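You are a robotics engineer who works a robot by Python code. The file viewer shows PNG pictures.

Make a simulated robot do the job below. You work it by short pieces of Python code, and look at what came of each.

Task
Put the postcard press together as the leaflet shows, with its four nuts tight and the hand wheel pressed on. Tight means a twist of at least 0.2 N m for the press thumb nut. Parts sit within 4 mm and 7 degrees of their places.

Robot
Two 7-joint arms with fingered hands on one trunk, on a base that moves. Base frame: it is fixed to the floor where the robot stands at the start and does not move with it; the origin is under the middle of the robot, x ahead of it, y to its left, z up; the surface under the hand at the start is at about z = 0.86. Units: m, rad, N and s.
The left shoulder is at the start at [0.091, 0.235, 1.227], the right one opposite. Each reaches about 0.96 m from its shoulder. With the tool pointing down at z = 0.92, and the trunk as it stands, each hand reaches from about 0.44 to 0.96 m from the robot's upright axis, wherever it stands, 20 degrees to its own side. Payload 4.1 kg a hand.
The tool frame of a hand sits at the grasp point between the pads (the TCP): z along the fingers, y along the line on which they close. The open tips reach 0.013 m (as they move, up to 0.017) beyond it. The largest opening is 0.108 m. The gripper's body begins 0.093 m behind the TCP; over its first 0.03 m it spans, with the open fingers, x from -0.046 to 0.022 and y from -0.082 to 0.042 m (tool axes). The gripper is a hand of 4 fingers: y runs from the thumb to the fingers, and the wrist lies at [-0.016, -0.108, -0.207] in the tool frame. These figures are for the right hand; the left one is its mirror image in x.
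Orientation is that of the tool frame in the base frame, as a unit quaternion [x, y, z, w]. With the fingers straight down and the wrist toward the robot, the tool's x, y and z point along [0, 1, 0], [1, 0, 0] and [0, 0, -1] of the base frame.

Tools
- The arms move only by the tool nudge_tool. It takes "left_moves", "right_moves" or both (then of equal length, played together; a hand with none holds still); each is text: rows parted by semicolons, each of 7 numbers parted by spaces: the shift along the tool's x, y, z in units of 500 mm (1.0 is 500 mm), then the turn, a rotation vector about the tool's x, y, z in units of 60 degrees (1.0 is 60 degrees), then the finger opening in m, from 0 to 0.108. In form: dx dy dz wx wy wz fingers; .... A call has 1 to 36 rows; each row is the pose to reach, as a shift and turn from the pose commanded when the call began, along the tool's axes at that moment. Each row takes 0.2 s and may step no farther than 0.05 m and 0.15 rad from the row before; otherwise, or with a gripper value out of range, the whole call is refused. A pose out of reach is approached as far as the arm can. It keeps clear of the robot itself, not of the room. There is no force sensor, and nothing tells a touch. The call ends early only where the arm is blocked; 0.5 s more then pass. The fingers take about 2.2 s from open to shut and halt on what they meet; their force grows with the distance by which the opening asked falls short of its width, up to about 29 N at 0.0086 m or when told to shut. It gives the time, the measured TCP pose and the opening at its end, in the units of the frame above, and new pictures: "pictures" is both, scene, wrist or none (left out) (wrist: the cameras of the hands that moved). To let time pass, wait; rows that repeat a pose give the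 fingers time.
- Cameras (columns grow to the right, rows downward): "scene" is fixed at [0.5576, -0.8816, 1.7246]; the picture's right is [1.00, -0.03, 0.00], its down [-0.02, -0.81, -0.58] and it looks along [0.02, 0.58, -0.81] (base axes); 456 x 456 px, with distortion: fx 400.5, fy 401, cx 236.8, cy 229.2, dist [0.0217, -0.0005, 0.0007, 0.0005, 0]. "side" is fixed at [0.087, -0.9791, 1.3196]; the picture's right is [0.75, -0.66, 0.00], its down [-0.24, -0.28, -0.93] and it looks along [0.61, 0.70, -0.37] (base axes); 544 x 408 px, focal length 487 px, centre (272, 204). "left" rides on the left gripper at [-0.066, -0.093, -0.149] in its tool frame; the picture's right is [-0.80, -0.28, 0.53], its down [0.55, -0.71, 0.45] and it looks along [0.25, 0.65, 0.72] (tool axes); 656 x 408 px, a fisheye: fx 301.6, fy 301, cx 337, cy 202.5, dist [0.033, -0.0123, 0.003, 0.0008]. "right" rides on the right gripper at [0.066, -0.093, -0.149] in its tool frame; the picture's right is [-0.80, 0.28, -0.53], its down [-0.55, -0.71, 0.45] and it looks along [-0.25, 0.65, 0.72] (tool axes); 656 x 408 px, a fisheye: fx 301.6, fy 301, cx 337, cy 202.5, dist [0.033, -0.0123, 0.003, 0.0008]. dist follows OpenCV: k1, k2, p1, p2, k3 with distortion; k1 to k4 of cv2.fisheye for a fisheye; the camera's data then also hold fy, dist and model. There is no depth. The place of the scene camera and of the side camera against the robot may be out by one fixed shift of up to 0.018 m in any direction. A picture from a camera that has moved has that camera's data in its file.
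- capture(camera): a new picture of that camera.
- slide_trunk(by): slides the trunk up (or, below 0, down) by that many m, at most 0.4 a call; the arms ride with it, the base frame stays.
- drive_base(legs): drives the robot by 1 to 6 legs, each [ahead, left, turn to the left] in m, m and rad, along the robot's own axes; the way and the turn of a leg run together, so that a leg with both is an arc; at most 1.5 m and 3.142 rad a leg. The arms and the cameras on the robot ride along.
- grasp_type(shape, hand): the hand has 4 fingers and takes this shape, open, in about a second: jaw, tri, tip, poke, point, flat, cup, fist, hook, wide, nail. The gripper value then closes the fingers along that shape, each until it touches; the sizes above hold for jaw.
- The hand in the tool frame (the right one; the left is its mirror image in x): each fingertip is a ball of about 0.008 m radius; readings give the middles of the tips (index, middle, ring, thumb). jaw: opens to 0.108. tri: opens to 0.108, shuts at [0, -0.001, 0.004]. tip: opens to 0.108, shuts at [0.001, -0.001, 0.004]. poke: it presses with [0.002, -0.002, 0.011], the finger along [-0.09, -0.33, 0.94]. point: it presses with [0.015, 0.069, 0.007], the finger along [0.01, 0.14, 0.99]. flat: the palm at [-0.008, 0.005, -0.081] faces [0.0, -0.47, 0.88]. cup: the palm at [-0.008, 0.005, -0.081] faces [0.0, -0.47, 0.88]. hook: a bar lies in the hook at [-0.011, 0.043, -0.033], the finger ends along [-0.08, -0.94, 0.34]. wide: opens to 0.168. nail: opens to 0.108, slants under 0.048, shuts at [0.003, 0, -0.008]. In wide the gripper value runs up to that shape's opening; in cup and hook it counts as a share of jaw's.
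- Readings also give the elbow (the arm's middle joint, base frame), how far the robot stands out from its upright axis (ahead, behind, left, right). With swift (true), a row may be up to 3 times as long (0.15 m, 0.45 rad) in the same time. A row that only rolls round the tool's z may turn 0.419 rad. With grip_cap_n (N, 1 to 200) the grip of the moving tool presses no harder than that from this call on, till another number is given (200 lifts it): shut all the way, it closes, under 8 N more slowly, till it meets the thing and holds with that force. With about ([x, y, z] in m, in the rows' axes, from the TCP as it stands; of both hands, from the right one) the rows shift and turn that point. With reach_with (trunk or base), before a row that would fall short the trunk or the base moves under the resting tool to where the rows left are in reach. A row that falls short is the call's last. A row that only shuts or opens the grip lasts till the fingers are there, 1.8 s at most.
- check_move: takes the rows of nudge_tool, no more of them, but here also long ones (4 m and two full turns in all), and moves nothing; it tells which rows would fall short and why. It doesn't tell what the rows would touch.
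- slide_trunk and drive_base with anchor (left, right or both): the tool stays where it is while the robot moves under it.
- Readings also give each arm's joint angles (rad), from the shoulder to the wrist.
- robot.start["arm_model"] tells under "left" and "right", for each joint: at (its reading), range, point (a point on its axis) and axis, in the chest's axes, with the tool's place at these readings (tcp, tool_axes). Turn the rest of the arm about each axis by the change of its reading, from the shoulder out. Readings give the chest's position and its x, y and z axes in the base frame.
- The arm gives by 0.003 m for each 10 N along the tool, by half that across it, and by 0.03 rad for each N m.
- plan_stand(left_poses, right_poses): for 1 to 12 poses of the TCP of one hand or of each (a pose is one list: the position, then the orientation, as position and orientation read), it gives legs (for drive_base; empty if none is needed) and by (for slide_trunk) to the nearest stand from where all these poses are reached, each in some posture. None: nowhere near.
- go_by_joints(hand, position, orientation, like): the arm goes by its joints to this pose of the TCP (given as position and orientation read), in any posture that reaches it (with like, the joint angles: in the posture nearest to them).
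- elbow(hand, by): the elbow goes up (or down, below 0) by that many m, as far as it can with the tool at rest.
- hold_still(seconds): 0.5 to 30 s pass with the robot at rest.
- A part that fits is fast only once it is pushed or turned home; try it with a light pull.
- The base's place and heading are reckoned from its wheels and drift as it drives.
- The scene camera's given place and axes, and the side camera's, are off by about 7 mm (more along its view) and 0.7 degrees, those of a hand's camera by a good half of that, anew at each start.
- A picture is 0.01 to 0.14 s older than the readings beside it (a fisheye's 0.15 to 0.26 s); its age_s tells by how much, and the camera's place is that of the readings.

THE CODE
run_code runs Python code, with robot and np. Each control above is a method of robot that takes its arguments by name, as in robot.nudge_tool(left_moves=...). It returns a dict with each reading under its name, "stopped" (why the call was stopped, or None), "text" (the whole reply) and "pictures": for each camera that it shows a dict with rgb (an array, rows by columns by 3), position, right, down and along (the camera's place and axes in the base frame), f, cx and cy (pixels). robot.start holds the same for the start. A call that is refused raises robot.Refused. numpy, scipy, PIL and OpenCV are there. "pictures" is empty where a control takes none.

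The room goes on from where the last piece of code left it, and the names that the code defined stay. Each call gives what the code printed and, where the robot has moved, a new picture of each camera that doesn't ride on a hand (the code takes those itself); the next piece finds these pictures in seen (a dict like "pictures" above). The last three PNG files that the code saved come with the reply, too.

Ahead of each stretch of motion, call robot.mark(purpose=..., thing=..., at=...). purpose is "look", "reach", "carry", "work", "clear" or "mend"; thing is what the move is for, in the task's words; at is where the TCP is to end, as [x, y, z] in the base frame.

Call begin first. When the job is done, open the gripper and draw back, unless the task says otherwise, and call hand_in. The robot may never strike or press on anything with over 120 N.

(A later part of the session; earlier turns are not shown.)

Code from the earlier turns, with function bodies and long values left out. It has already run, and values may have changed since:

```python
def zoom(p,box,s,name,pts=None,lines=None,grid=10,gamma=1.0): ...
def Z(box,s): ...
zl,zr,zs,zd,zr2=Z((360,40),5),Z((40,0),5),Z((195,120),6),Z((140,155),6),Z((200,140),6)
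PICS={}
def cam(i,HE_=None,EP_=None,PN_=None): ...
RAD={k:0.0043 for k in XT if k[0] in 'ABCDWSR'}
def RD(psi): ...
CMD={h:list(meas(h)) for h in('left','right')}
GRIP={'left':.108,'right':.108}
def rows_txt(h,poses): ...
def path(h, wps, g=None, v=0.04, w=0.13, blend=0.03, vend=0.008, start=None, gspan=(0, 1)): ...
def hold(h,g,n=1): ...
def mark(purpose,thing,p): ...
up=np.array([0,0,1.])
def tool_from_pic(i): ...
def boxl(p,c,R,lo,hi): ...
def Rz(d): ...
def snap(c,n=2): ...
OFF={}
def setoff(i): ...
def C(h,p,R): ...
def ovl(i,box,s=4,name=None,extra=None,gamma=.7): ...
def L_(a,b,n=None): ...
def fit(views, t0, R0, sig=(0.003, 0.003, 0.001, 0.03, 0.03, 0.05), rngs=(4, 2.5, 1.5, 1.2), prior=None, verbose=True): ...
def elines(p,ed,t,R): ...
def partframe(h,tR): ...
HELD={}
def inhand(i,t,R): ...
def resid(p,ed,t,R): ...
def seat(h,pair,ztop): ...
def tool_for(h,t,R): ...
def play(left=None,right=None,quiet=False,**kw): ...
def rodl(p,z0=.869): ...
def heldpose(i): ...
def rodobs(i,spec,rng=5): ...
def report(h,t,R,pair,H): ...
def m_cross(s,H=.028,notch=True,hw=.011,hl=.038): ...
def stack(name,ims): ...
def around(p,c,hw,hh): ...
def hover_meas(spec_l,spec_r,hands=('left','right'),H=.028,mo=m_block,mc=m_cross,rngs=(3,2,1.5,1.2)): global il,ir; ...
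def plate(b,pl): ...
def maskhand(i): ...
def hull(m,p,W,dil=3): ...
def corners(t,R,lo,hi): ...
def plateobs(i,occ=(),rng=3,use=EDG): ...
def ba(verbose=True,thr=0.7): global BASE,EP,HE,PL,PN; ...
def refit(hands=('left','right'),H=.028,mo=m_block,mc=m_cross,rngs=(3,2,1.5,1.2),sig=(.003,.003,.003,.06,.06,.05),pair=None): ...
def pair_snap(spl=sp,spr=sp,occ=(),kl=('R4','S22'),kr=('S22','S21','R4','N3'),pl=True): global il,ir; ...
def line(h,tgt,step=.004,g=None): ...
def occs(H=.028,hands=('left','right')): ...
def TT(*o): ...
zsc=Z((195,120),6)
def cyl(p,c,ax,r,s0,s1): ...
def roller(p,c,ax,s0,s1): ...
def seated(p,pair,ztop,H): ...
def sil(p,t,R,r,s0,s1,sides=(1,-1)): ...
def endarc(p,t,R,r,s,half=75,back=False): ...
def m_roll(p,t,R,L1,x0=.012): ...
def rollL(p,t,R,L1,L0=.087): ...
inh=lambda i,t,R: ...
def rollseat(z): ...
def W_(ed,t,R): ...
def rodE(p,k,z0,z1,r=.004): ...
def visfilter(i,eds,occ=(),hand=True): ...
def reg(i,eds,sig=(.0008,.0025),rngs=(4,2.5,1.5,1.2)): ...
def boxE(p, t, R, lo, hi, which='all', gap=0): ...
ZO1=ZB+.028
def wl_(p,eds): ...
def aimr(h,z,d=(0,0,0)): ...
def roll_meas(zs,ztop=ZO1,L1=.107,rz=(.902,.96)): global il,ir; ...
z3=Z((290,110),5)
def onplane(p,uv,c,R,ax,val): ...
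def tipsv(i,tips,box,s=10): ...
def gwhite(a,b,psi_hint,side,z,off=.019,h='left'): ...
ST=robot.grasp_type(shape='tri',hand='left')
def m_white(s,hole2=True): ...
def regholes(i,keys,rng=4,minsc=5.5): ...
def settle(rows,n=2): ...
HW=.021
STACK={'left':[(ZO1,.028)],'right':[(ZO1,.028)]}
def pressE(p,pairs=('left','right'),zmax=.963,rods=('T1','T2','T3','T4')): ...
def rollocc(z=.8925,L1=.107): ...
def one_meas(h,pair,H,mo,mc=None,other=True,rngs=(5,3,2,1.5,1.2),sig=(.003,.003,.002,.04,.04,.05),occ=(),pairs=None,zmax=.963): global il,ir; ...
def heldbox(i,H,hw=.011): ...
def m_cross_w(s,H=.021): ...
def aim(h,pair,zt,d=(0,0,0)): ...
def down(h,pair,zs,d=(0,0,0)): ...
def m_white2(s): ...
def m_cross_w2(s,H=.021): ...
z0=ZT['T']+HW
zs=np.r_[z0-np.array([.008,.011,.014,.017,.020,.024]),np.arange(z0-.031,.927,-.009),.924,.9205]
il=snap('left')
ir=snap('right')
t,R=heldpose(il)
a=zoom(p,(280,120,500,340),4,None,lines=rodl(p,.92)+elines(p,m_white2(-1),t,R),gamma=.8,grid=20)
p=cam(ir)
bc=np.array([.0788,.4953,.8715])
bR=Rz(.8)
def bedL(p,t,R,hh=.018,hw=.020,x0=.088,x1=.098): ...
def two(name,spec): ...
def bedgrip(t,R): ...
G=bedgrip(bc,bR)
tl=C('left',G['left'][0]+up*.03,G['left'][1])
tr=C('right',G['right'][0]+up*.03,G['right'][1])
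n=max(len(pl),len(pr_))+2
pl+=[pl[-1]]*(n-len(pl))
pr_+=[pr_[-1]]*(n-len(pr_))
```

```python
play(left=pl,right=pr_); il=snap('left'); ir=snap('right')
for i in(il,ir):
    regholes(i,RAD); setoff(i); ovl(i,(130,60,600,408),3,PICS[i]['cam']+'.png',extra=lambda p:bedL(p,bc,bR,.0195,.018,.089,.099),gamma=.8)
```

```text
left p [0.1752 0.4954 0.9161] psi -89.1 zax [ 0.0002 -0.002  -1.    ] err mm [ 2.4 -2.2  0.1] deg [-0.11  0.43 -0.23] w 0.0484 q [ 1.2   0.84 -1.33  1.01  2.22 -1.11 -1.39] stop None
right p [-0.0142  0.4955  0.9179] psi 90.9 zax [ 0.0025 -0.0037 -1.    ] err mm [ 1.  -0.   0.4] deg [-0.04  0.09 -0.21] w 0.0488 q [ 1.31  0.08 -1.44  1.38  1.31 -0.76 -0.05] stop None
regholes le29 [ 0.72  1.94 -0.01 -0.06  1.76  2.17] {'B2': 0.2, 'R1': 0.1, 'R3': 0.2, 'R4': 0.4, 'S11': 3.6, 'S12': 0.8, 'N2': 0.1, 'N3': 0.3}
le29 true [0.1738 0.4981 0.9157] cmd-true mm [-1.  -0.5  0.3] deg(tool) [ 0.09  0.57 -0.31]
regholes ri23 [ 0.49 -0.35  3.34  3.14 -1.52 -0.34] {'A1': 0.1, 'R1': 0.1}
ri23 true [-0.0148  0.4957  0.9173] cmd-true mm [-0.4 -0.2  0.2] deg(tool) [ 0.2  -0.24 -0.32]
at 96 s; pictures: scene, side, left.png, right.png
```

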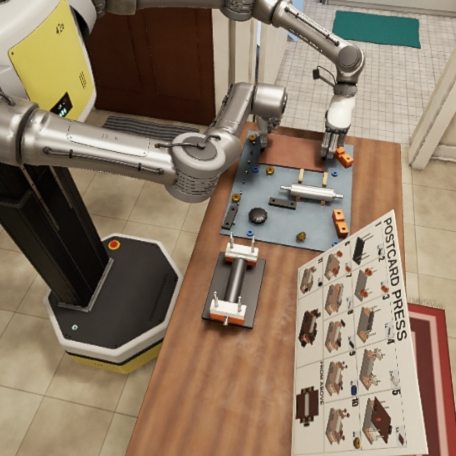

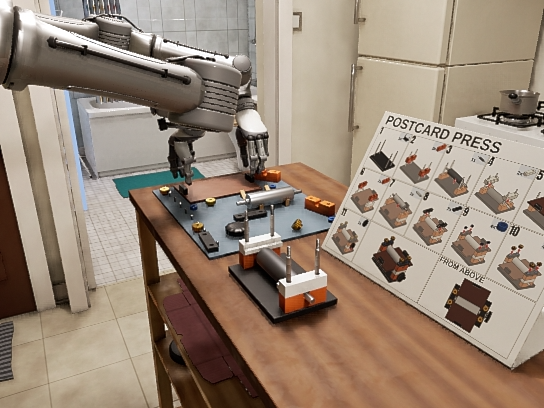

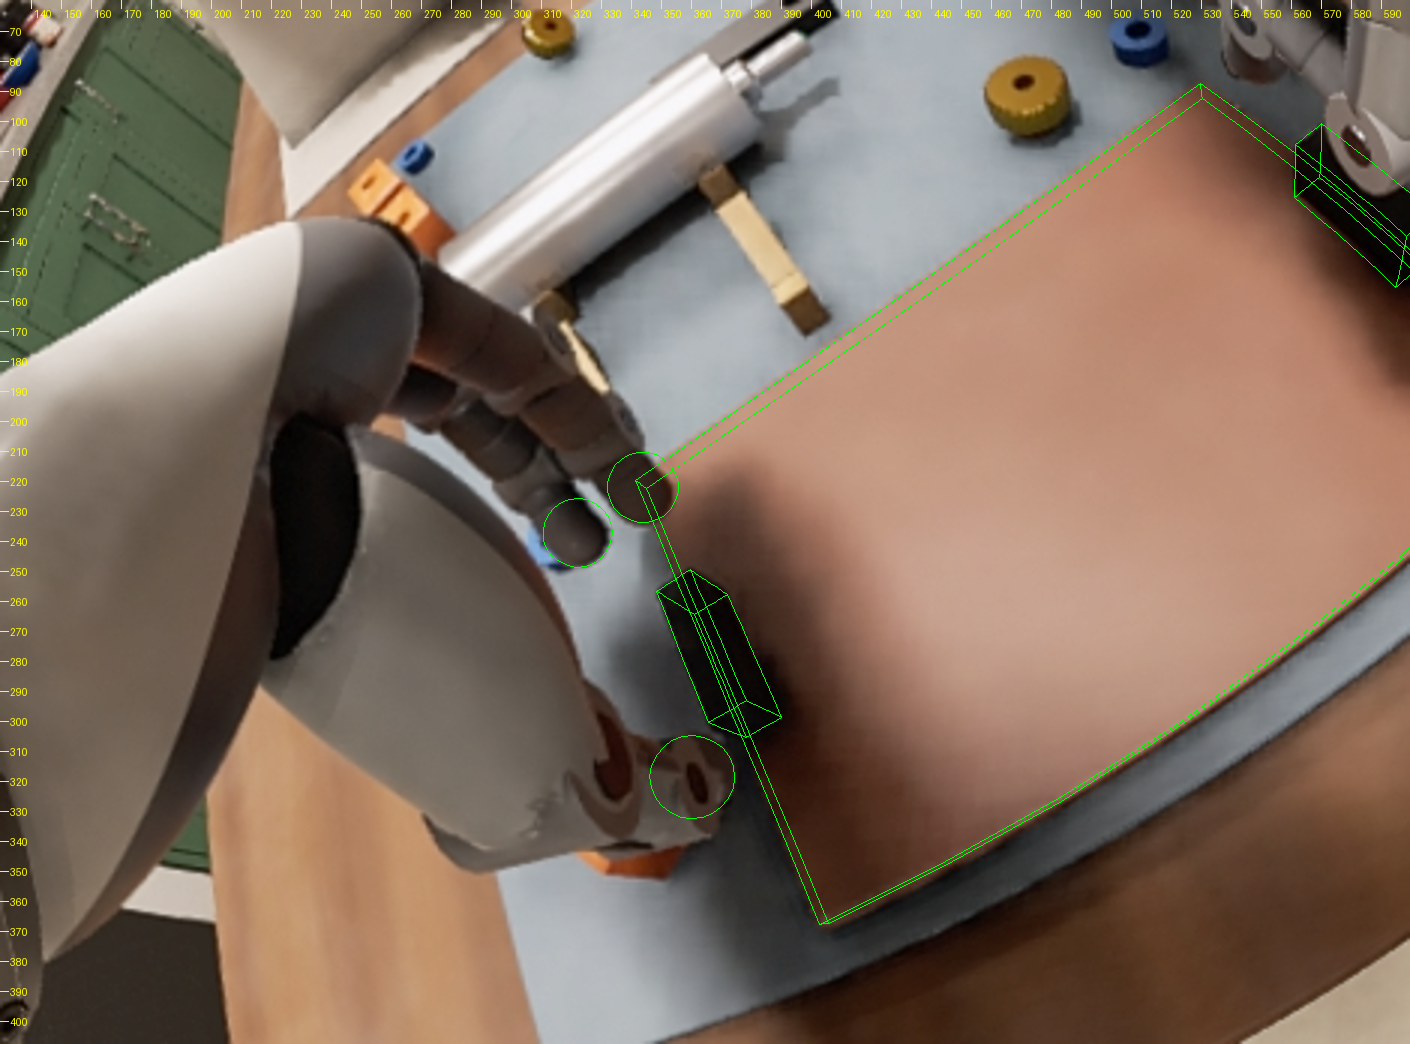

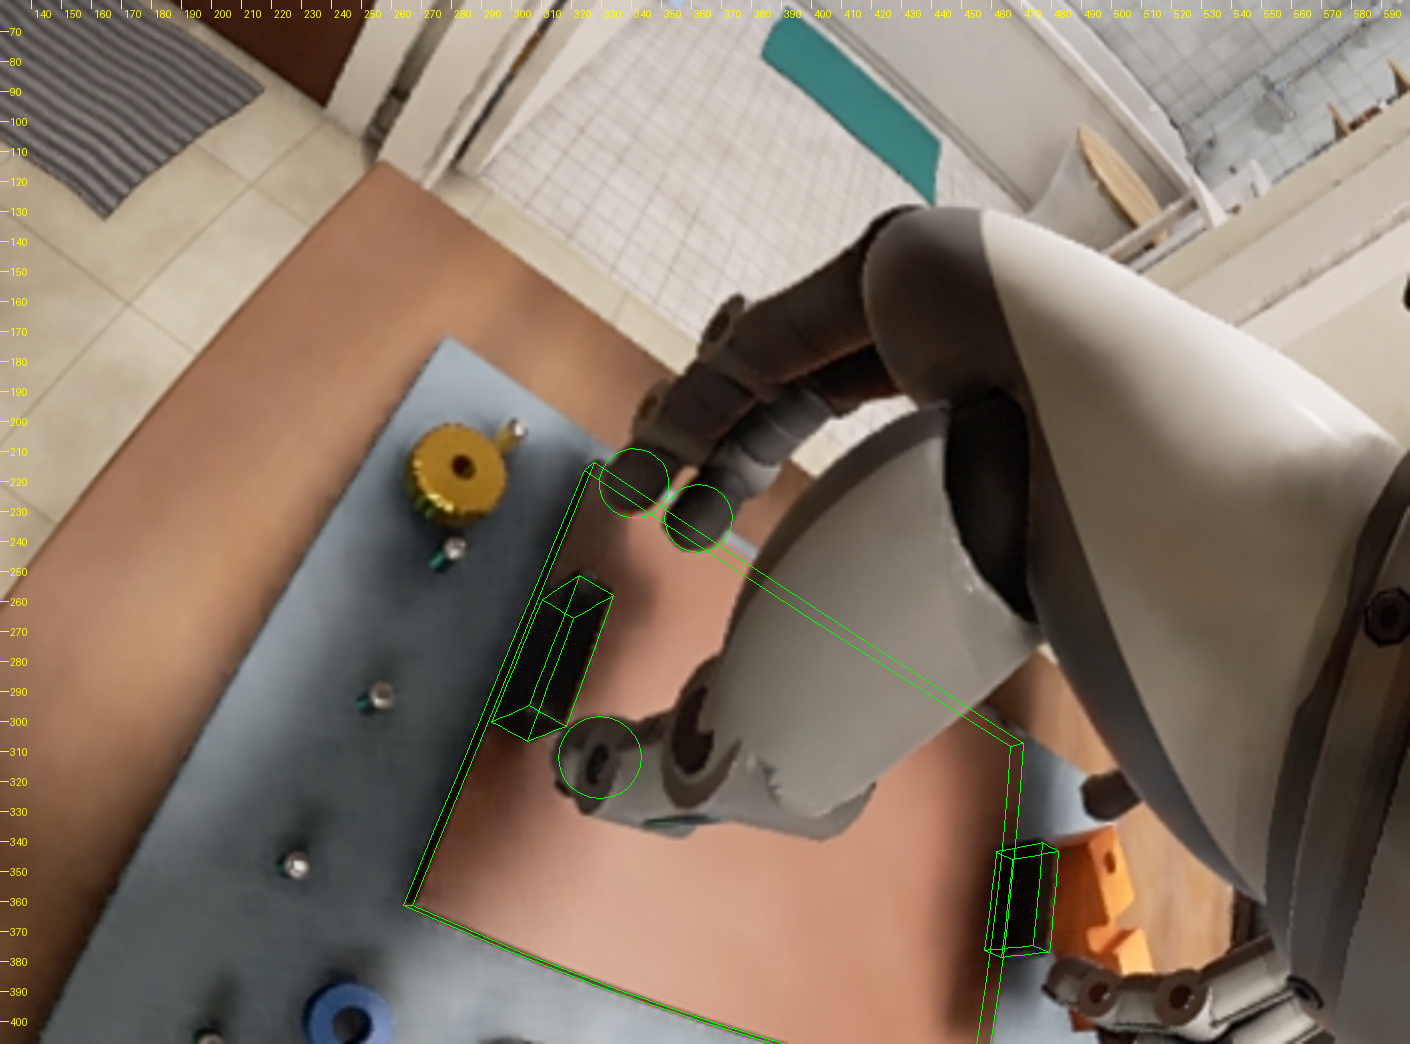

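```python
BW,BLn=.0655,.0998
def bedE(t,R): return W_([L_([-BLn+.003,s*BW,0],[BLn-.003,s*BW,0],70) for s in(1,-1)]+[L_([s*BLn,a*.024,0],[s*BLn,a*(BW-.003),0]) for s in(1,-1) for a in(1,-1)],t,R)
def handocc(i): tp,tR=tool_from_pic(i); return corners(tp,tR,[-.035,-.06,-.14],[.035,.045,.012])
for i,j in((il,ir),(ir,il)):
    eds=visfilter(i,bedE(bc,bR),[handocc(j)]); reg(i,eds); setoff(i)
G=bedgrip(bc,bR); G={h:(v[0]+[.0008,0,0],v[1]) for h,v in G.items()}
tl=C('left',*G['left']); tr=C('right',*G['right'])
play(left=path('left',[(tl[0]+up*.02,tl[1]),tl],v=.01,blend=.003,g=.044),right=path('right',[(tr[0]+up*.02,tr[1]),tr],v=.01,blend=.003,g=.044))
play(left=hold('left',0,4),right=hold('right',0,4),grip_cap_n=20); print(ST['left_fingertips'],ST['right_fingertips'])
il=snap('left'); ir=snap('right')
for i in(il,ir): regholes(i,[k for k in RAD if k[:2]!='S1']); setoff(i)
stack('a.png',[zoom(cam(i),b,4.5,None,lines=bedL(cam(i),bc,bR,.0195,.018,.089,.099),gamma=.6,grid=20) for i,b in((il,(280,170,460,360)),(ir,(220,170,400,360)))])
```

```text
reg le29 [ 1.14  0.92  2.53 -5.9   2.99  1.2 ] [0.1, -0.2, 0.1, -0.2]
le29 true [0.1739 0.4968 0.9136] cmd-true mm [-1.1  0.8  2.4] deg(tool) [-0.21  0.56 -0.12]
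reg ri23 [ 0.47 -1.11  1.04  3.62  0.35 -0.67] [1.2, -0.1, 1.5, 0.0]
ri23 true [-0.0155  0.4949  0.9195] cmd-true mm [ 0.3  0.6 -2. ] deg(tool) [ 0.28 -0.16 -0.34]
left p [0.1722 0.4967 0.8906] psi -89.1 zax [ 0.0062 -0.0012 -1.    ] err mm [ 0.7 -0.7  1.2] deg [ 0.13  0.21 -0.03] w 0.0436 q [ 1.16  0.81 -1.31  0.98  2.2  -1.1  -1.42] stop None
right p [-0.0153  0.4954  0.8884] psi 90.9 zax [ 0.0042 -0.0015 -1.    ] err mm [-0.3  0.8  3.4] deg [ 0.19 -0.08 -0.24] w 0.0435 q [ 1.27  0.05 -1.46  1.32  1.3  -0.73 -0.09] stop None
left p [0.1726 0.4971 0.8902] psi -89.2 zax [ 0.0067 -0.0052 -1.    ] err mm [ 1.1 -0.3  0.8] deg [-0.1   0.18 -0.14] w 0.0291 q [ 1.16  0.81 -1.31  0.97  2.2  -1.1  -1.43] stop None
right p [-0.0152  0.4949  0.8883] psi 91.0 zax [ 0.0005 -0.004  -1.    ] err mm [-0.2  0.3  3.3] deg [ 0.05  0.14 -0.13] w 0.0307 q [ 1.27  0.05 -1.46  1.32  1.31 -0.73 -0.09] stop None
[[-0.0104, 0.0226, 0.0039], [0.0094, 0.0165, 0.0021], [0.0266, -0.0068, -0.0671], [0.0009, -0.0212, 0.0021]] [[0.0098, 0.0256, 0.0047], [-0.0106, 0.0146, 0.001], [-0.0276, -0.008, -0.0653], [-0.0029, -0.0251, 0.003]]
regholes le30 [ 0.11  0.52  0.04 -1.89  0.57  0.  ] {'B1': 0.2, 'B2': 0.1, 'R1': 0.2, 'R3': 0.2, 'N2': 0.2}
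le30 true [0.1717 0.498  0.8896] cmd-true mm [-0.1 -0.6 -0.2] deg(tool) [-0.04  0.24 -0.06]
regholes ri24 [ 1.17 -0.66  0.09  1.26  2.05  0.18] {'N1': 0.1}
ri24 true [-0.0154  0.4926  0.889 ] cmd-true mm [ 0.3  2.  -4. ] deg(tool) [ 0.16 -0.22 -0.27]
at 99 s; pictures: scene, side, a.png
```

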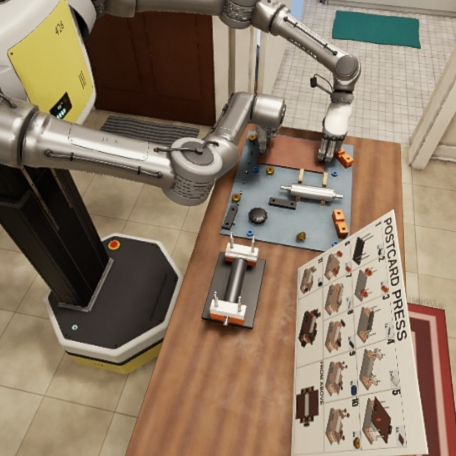

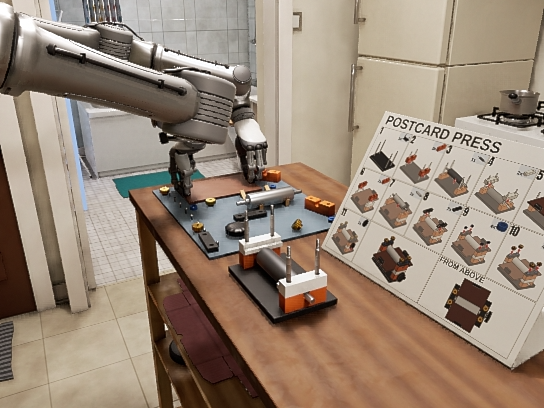

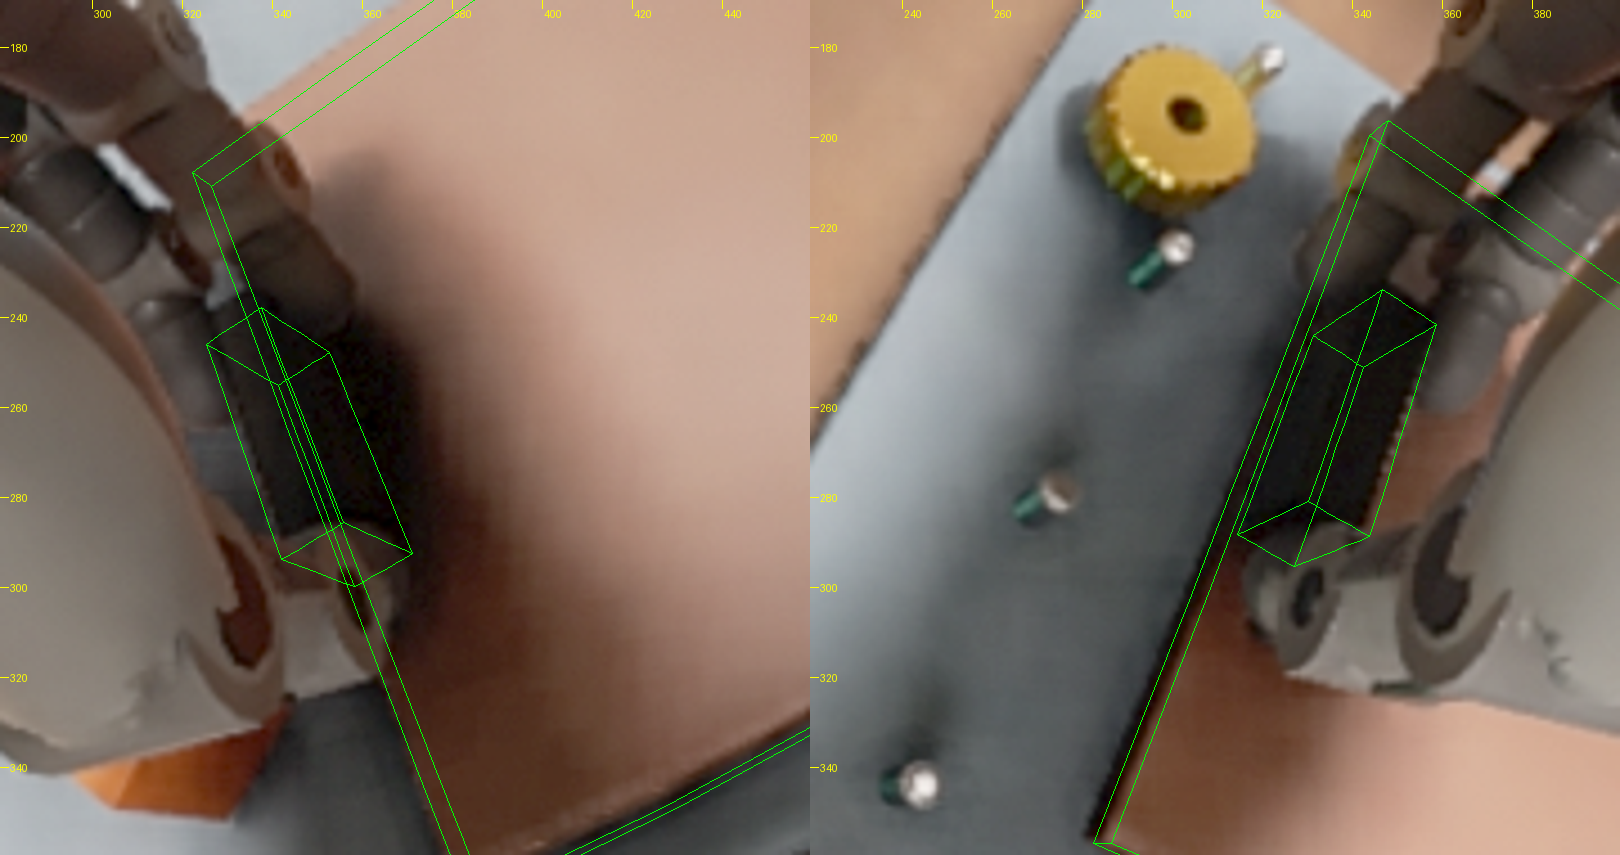

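```python
mark('carry','bed',[-.098,.003,.932])
pL,pR=CMD['left'][0].copy(),CMD['right'][0].copy(); RL,RR=CMD['left'][1],CMD['right'][1]
dz=[.002,.006,.012,.02,.03,.03,.03]
play(left=[(pL+up*z,RL,0) for z in dz],right=[(pR+up*(z+.0025),RR,0) for z in dz]); print(ST['left_fingertips'],ST['right_fingertips'])
il=snap('left'); ir=snap('right')
for i in(il,ir): regholes(i,[k for k in RAD if k[:2]!='S1']); setoff(i)
def bedfit(t,R,rngs=(6,4,2.5,1.5),occ=()):
    V=[]
    for i,j in((il,ir),(ir,il)):
        eds=visfilter(i,bedE(t,R),[handocc(j),*occ]); V.append((cam(i),[((W-t)@R,Tn@R) for W,Tn in eds]))
    t,R=fit(V,t,R,sig=(.003,.003,.003,.04,.04,.04),rngs=rngs); print([resid(p,ed,t,R) for p,ed in V])
    for i in(il,ir): inh(i,t,R)
    return t,R
bt,bRr=bedfit(bc+up*.03,bR); print(HELD['left'][0],HELD['right'][0])
for i in(il,ir): zoom(cam(i),(130,60,640,408),2.7,PICS[i]['cam']+'.png',lines=bedL(cam(i),bt,bRr,.0195,.018,.089,.099),gamma=.7,grid=20)
```

```text
left p [0.1726 0.4958 0.9199] psi -89.4 zax [ 0.0084 -0.003  -1.    ] err mm [ 1.1 -1.6  0.5] deg [ 0.03  0.08 -0.37] w 0.0228 q [ 1.19  0.86 -1.3   1.05  2.19 -1.11 -1.37] stop None
right p [-0.0148  0.4946  0.9181] psi 91.2 zax [-0.0032 -0.0065 -1.    ] err mm [0.2 0.  0.6] deg [-0.1   0.35  0.1 ] w 0.02 q [ 1.31  0.08 -1.43  1.37  1.32 -0.77 -0.06] stop None
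[[-0.0106, 0.0249, 0.005], [0.0098, 0.0134, 0.0018], [0.0266, -0.0035, -0.0709], [-0.0002, -0.0189, 0.0017]] [[0.0109, 0.0175, 0.0045], [-0.011, 0.0139, 0.002], [-0.0265, -0.0044, -0.0707], [0.0001, -0.0161, 0.0023]]
regholes le31 [-1.12  0.36 -0.49 -0.82  0.05 -1.94] {'B2': 0.1, 'R1': 0.1, 'R3': 0.3, 'R4': 0.3, 'N2': 0.3, 'N3': 0.2}
le31 true [0.1724 0.4972 0.9191] cmd-true mm [-0.9  0.2  0.2] deg(tool) [ 0.03  0.26 -0.36]
regholes ri25 [-0.13 -0.02  0.48  0.33 -0.31 -0.33] {'R1': 0.1, 'N1': 0.1}
ri25 true [-0.0151  0.4934  0.9167] cmd-true mm [0.1 1.2 0.8] deg(tool) [-0.01 -0.36 -0.18]
fit t [0.0768 0.4963 0.9031] d mm [-2.   1.   1.6] rot deg [ 3.11 -4.4  -0.8 ] med 0.27 n 126 sd [0.12 0.09 0.2  0.14 0.16 0.11]
[[-0.3, 0.0, -0.1, -0.1], [0.1, -0.15]]
[-0.0957 -0.0001  0.0155] [-0.0921  0.0015  0.0133]
at 101 s; pictures: scene, side, left.png, right.png
```

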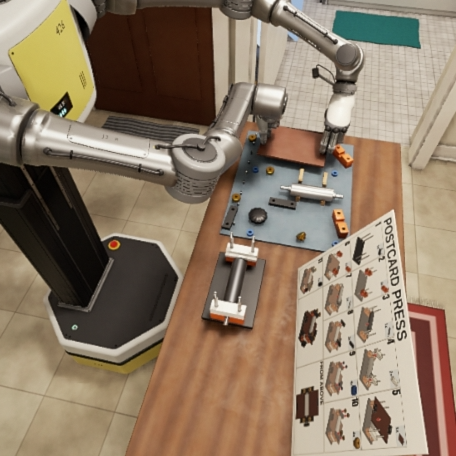

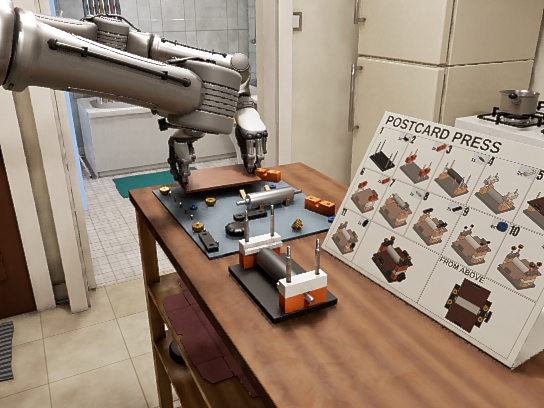

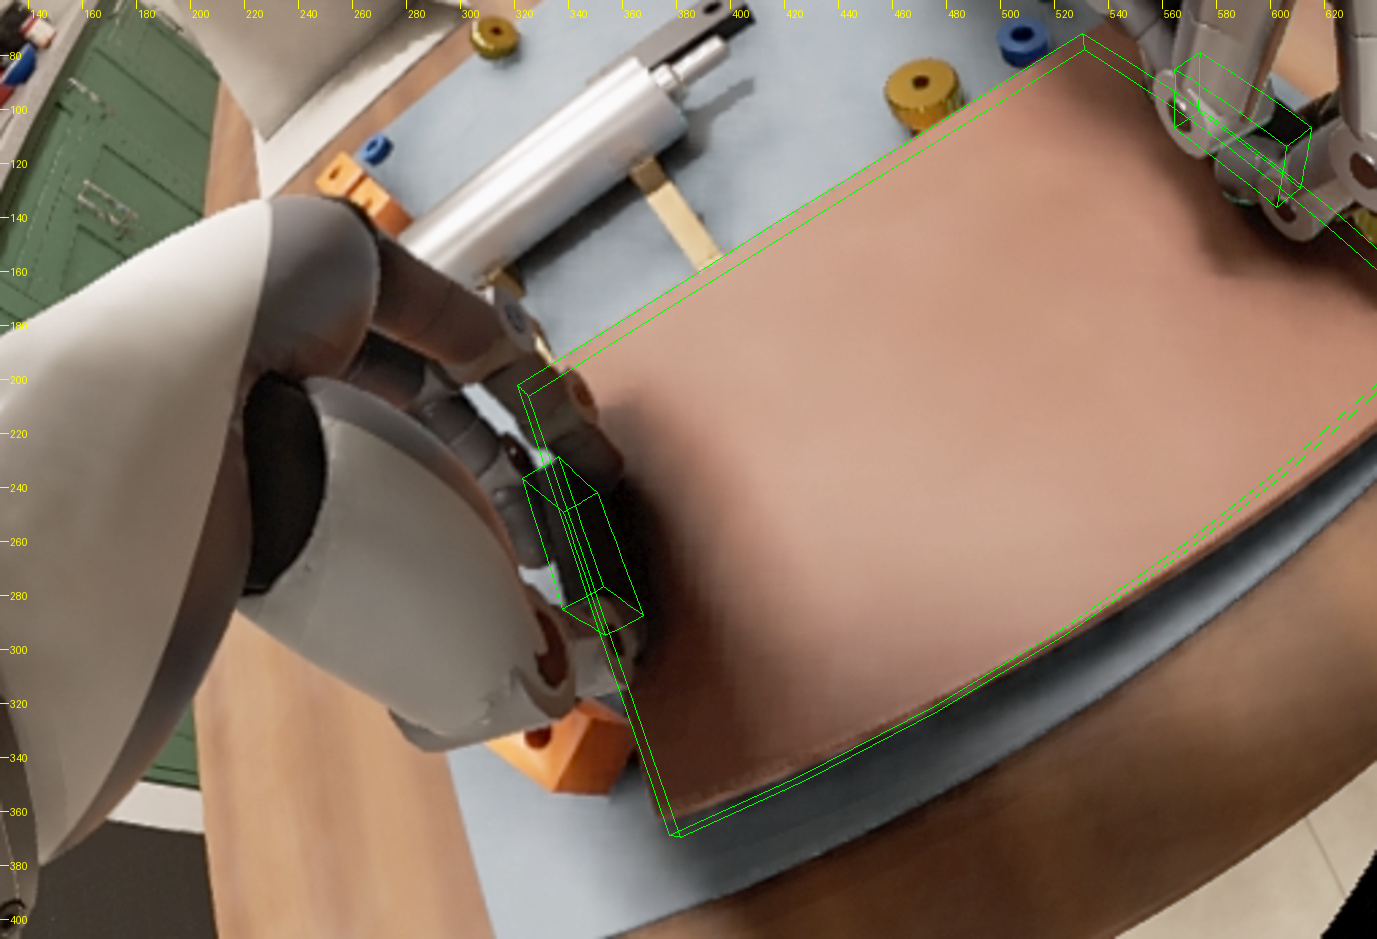

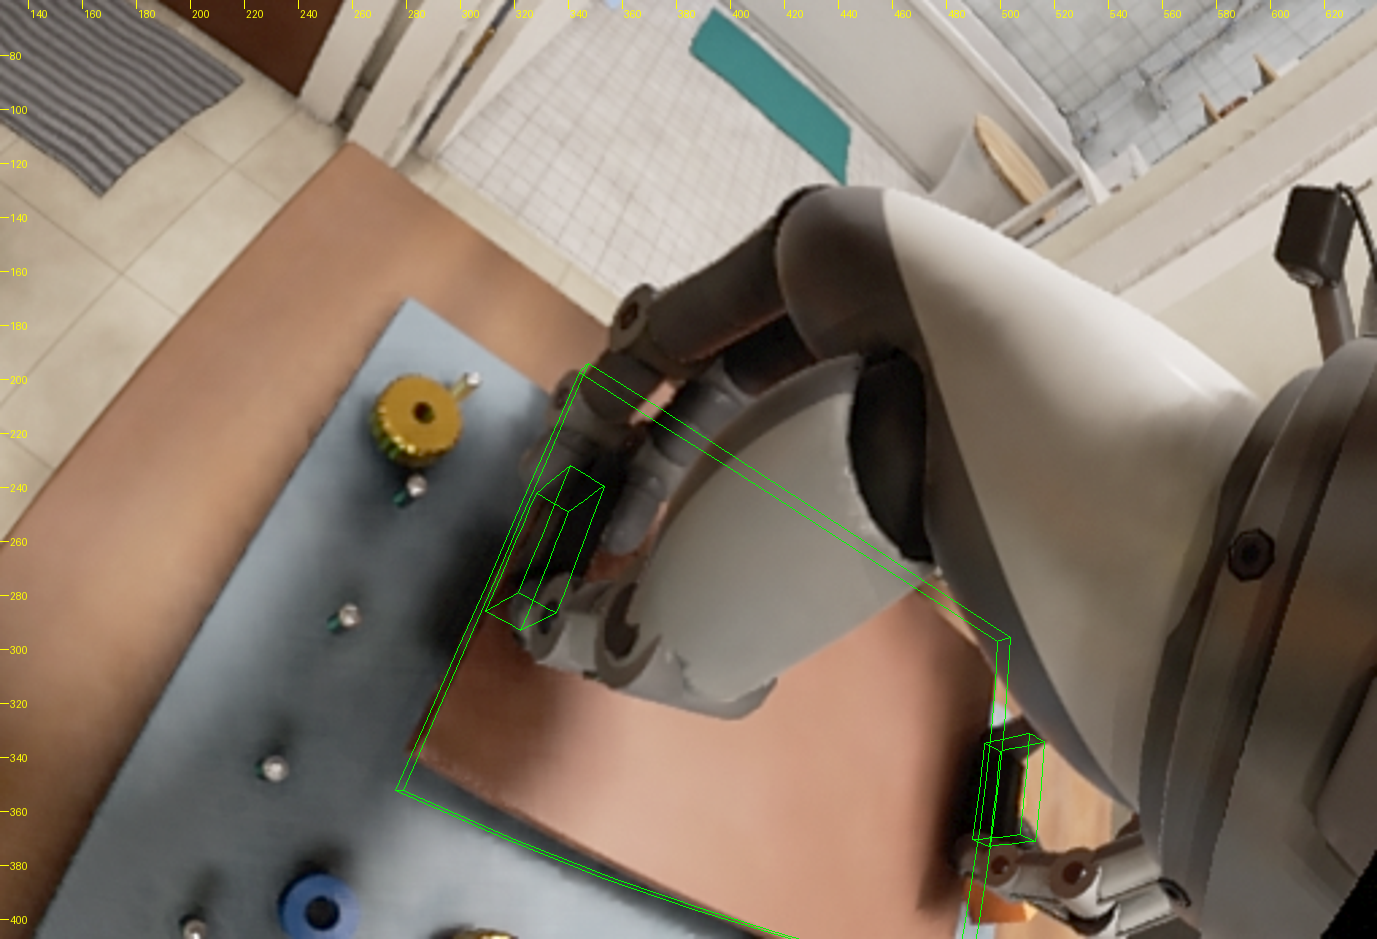

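```python
mark('mend','bed',pR)
dz=[.022,.013,.006,.002]
play(left=[(pL+up*(z-.001),RL,0) for z in dz],right=[(pR+up*(z+.0025),RR,0) for z in dz]); print(ST['left_fingertips'],ST['right_fingertips'])
play(left=hold('left',.056),right=hold('right',.056),grip_cap_n=200,quiet=True)
play(left=path('left',[(pL+up*.028,None)]),right=path('right',[(pR+up*.032,None)]),quiet=True)
ST=robot.grasp_type(shape='tip',hand='left'); ST=robot.grasp_type(shape='tip',hand='right'); GRIP['left']=GRIP['right']=.108
print(ST['left_fingertips'],ST['right_fingertips'])
il=snap('left'); ir=snap('right')
for i in(il,ir): regholes(i,[k for k in RAD if k[:2]!='S1']); setoff(i)
for i in(il,ir): zoom(cam(i),(130,60,640,408),2.7,PICS[i]['cam']+'.png',lines=bedL(cam(i),bc,bR,.0195,.018,.089,.099),gamma=.7,grid=20)
```

```text
left p [0.171  0.4967 0.8911] psi -89.4 zax [ 0.0069 -0.0072 -1.    ] err mm [-0.5 -0.7  0.7] deg [-0.21  0.17 -0.37] w 0.022 q [ 1.15  0.81 -1.3   0.97  2.19 -1.1  -1.43] stop None
right p [-0.0163  0.4941  0.8893] psi 91.1 zax [-0.0035 -0.0045 -1.    ] err mm [-1.2 -0.4 -0.2] deg [ 0.02  0.36 -0.01] w 0.0207 q [ 1.26  0.05 -1.45  1.31  1.31 -0.74 -0.1 ] stop None
[[-0.0106, 0.0249, 0.005], [0.0092, 0.0143, 0.0032], [0.0266, -0.0035, -0.0709], [-0.0002, -0.0189, 0.0017]] [[0.0117, 0.0196, 0.0042], [-0.011, 0.0139, 0.002], [-0.0265, -0.0044, -0.0707], [0.0001, -0.0161, 0.0023]]
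[[-0.0004, 0.0605, 0.0029], [0.01, -0.0042, -0.051], [0.0272, -0.0081, -0.0604], [0.0071, -0.0615, 0.0018]] [[0.0028, 0.058, 0.0051], [-0.0099, -0.003, -0.0479], [-0.0272, -0.0065, -0.0599], [-0.0075, -0.0608, 0.0011]]
regholes le32 [-0.53  2.62 -0.72 -0.45 -0.05  0.47] {'B2': 0.3, 'R3': 0.1, 'R4': 0.4, 'N2': 0.2, 'N3': 0.2}
le32 true [0.1714 0.4979 0.9175] cmd-true mm [ 0.2 -0.5 -0.1] deg(tool) [-0.05  0.28 -0.09]
regholes ri26 [ 1.62 -0.35  2.32  3.92 -2.22  0.3 ] {'A1': 0.4, 'A2': 0.2, 'R1': 0.2, 'N1': 0.1}
ri26 true [-0.0155  0.495   0.9155] cmd-true mm [ 0.4 -0.4  1.5] deg(tool) [ 0.04 -0.37  0.22]
at 107 s; pictures: scene, side, left.png, right.png
```

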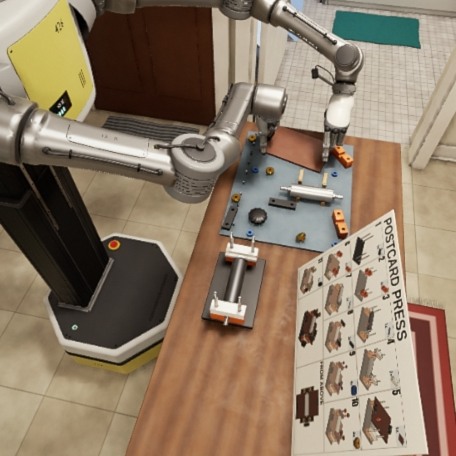

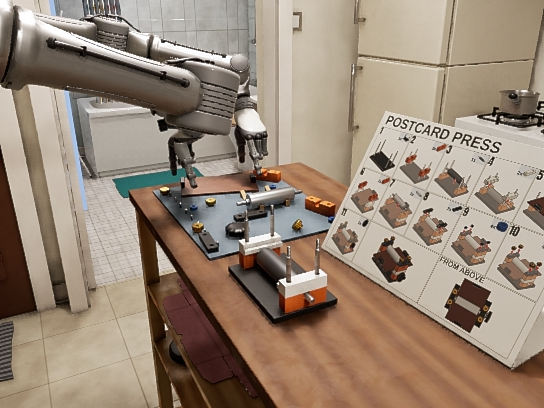

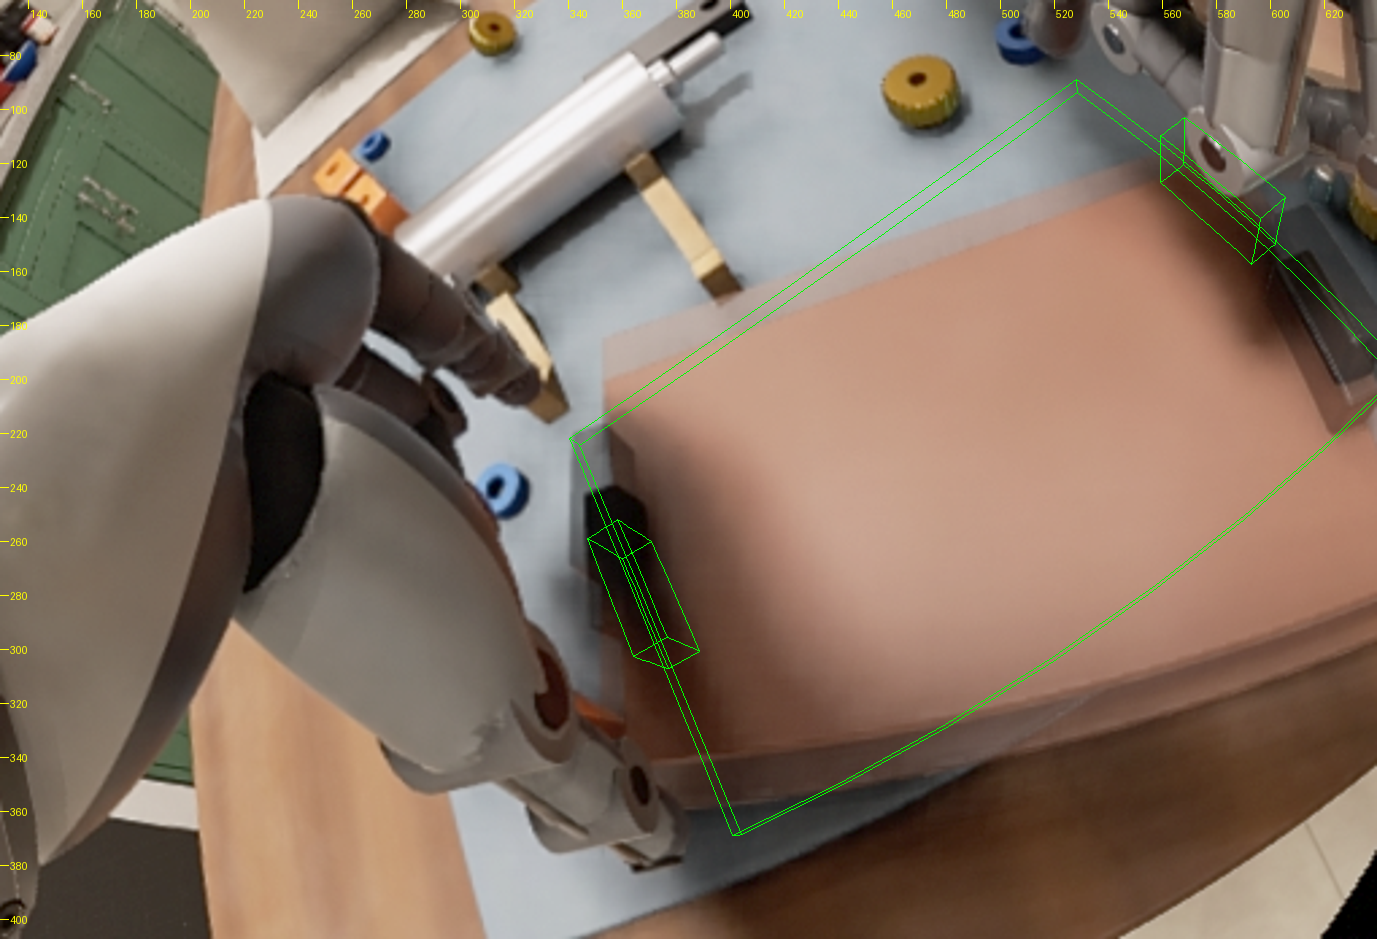

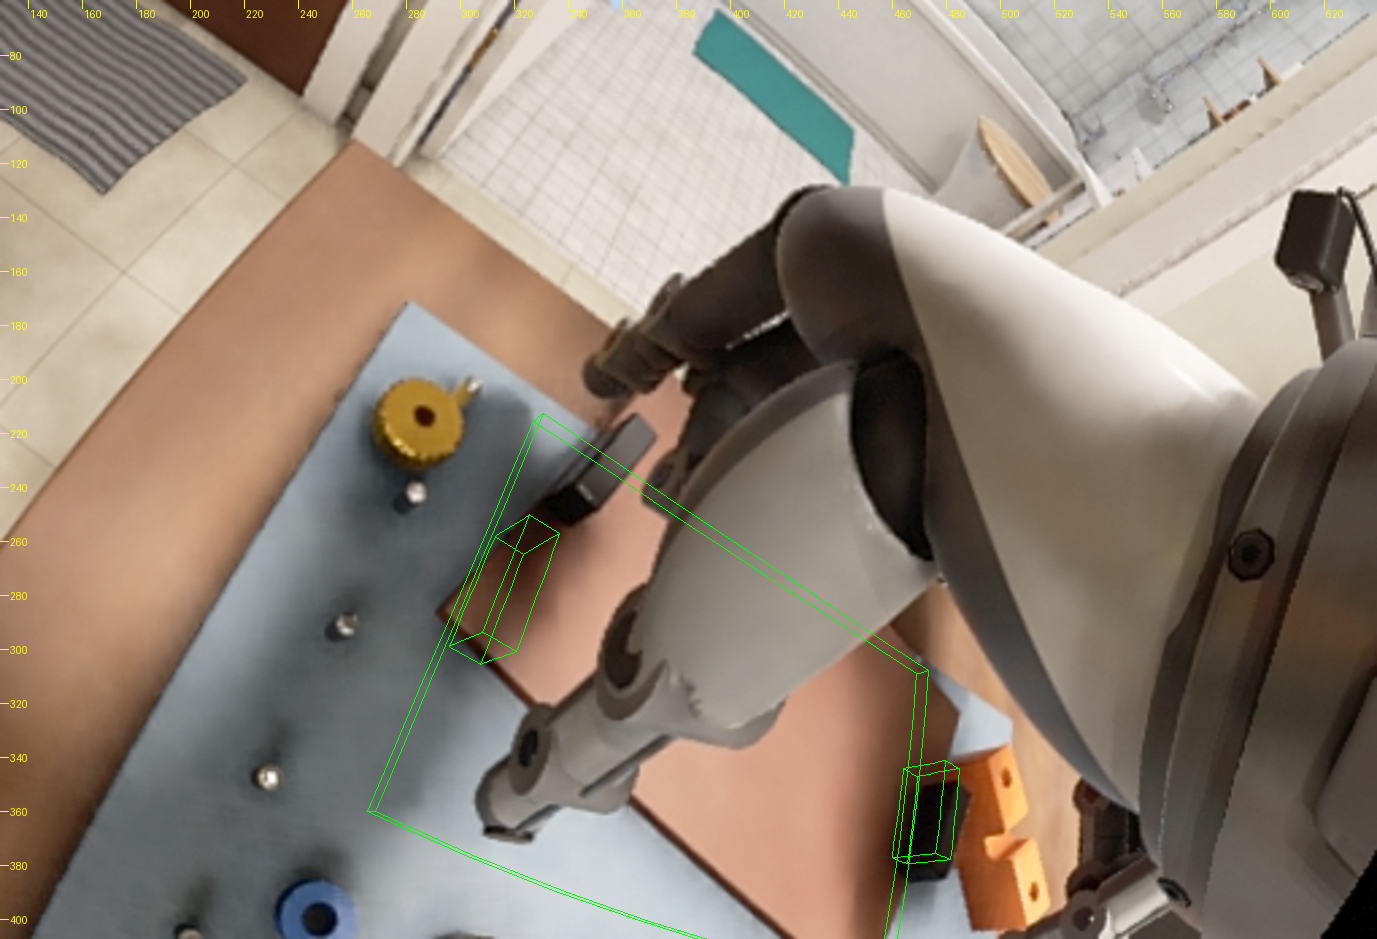

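```python
il=snap('left'); ir=snap('right'); isc=snap('scene')
for i in(il,ir): regholes(i,[k for k in RAD if k[:2]!='S1']); setoff(i)
zoom(cam(il),(280,60,656,408),3.5,'left.png',gamma=.7,grid=10); zoom(cam(ir),(240,170,540,408),4.5,'right.png',gamma=.7,grid=10)
zoom(cam(isc),(235,110,375,200),9,'s.png',grid=10)
```

```text
regholes le33 [-0.53  2.17 -1.11 -1.22 -0.14  0.47] {'B2': 0.5, 'R3': 0.0, 'R4': 0.5, 'N2': 0.1, 'N3': 0.1}
le33 true [0.1712 0.4979 0.9181] cmd-true mm [ 0.4 -0.4 -0.7] deg(tool) [-0.07  0.28 -0.07]
regholes ri27 [ 1.23 -0.51  1.9   2.83 -1.07  1.2 ] {'A1': 0.3, 'A2': 0.0, 'R1': 0.2, 'N1': 0.1}
ri27 true [-0.0157  0.4947  0.9154] cmd-true mm [ 0.6 -0.1  1.5] deg(tool) [ 0.03 -0.33  0.08]
at 109 s; pictures: left.png, right.png, s.png
```

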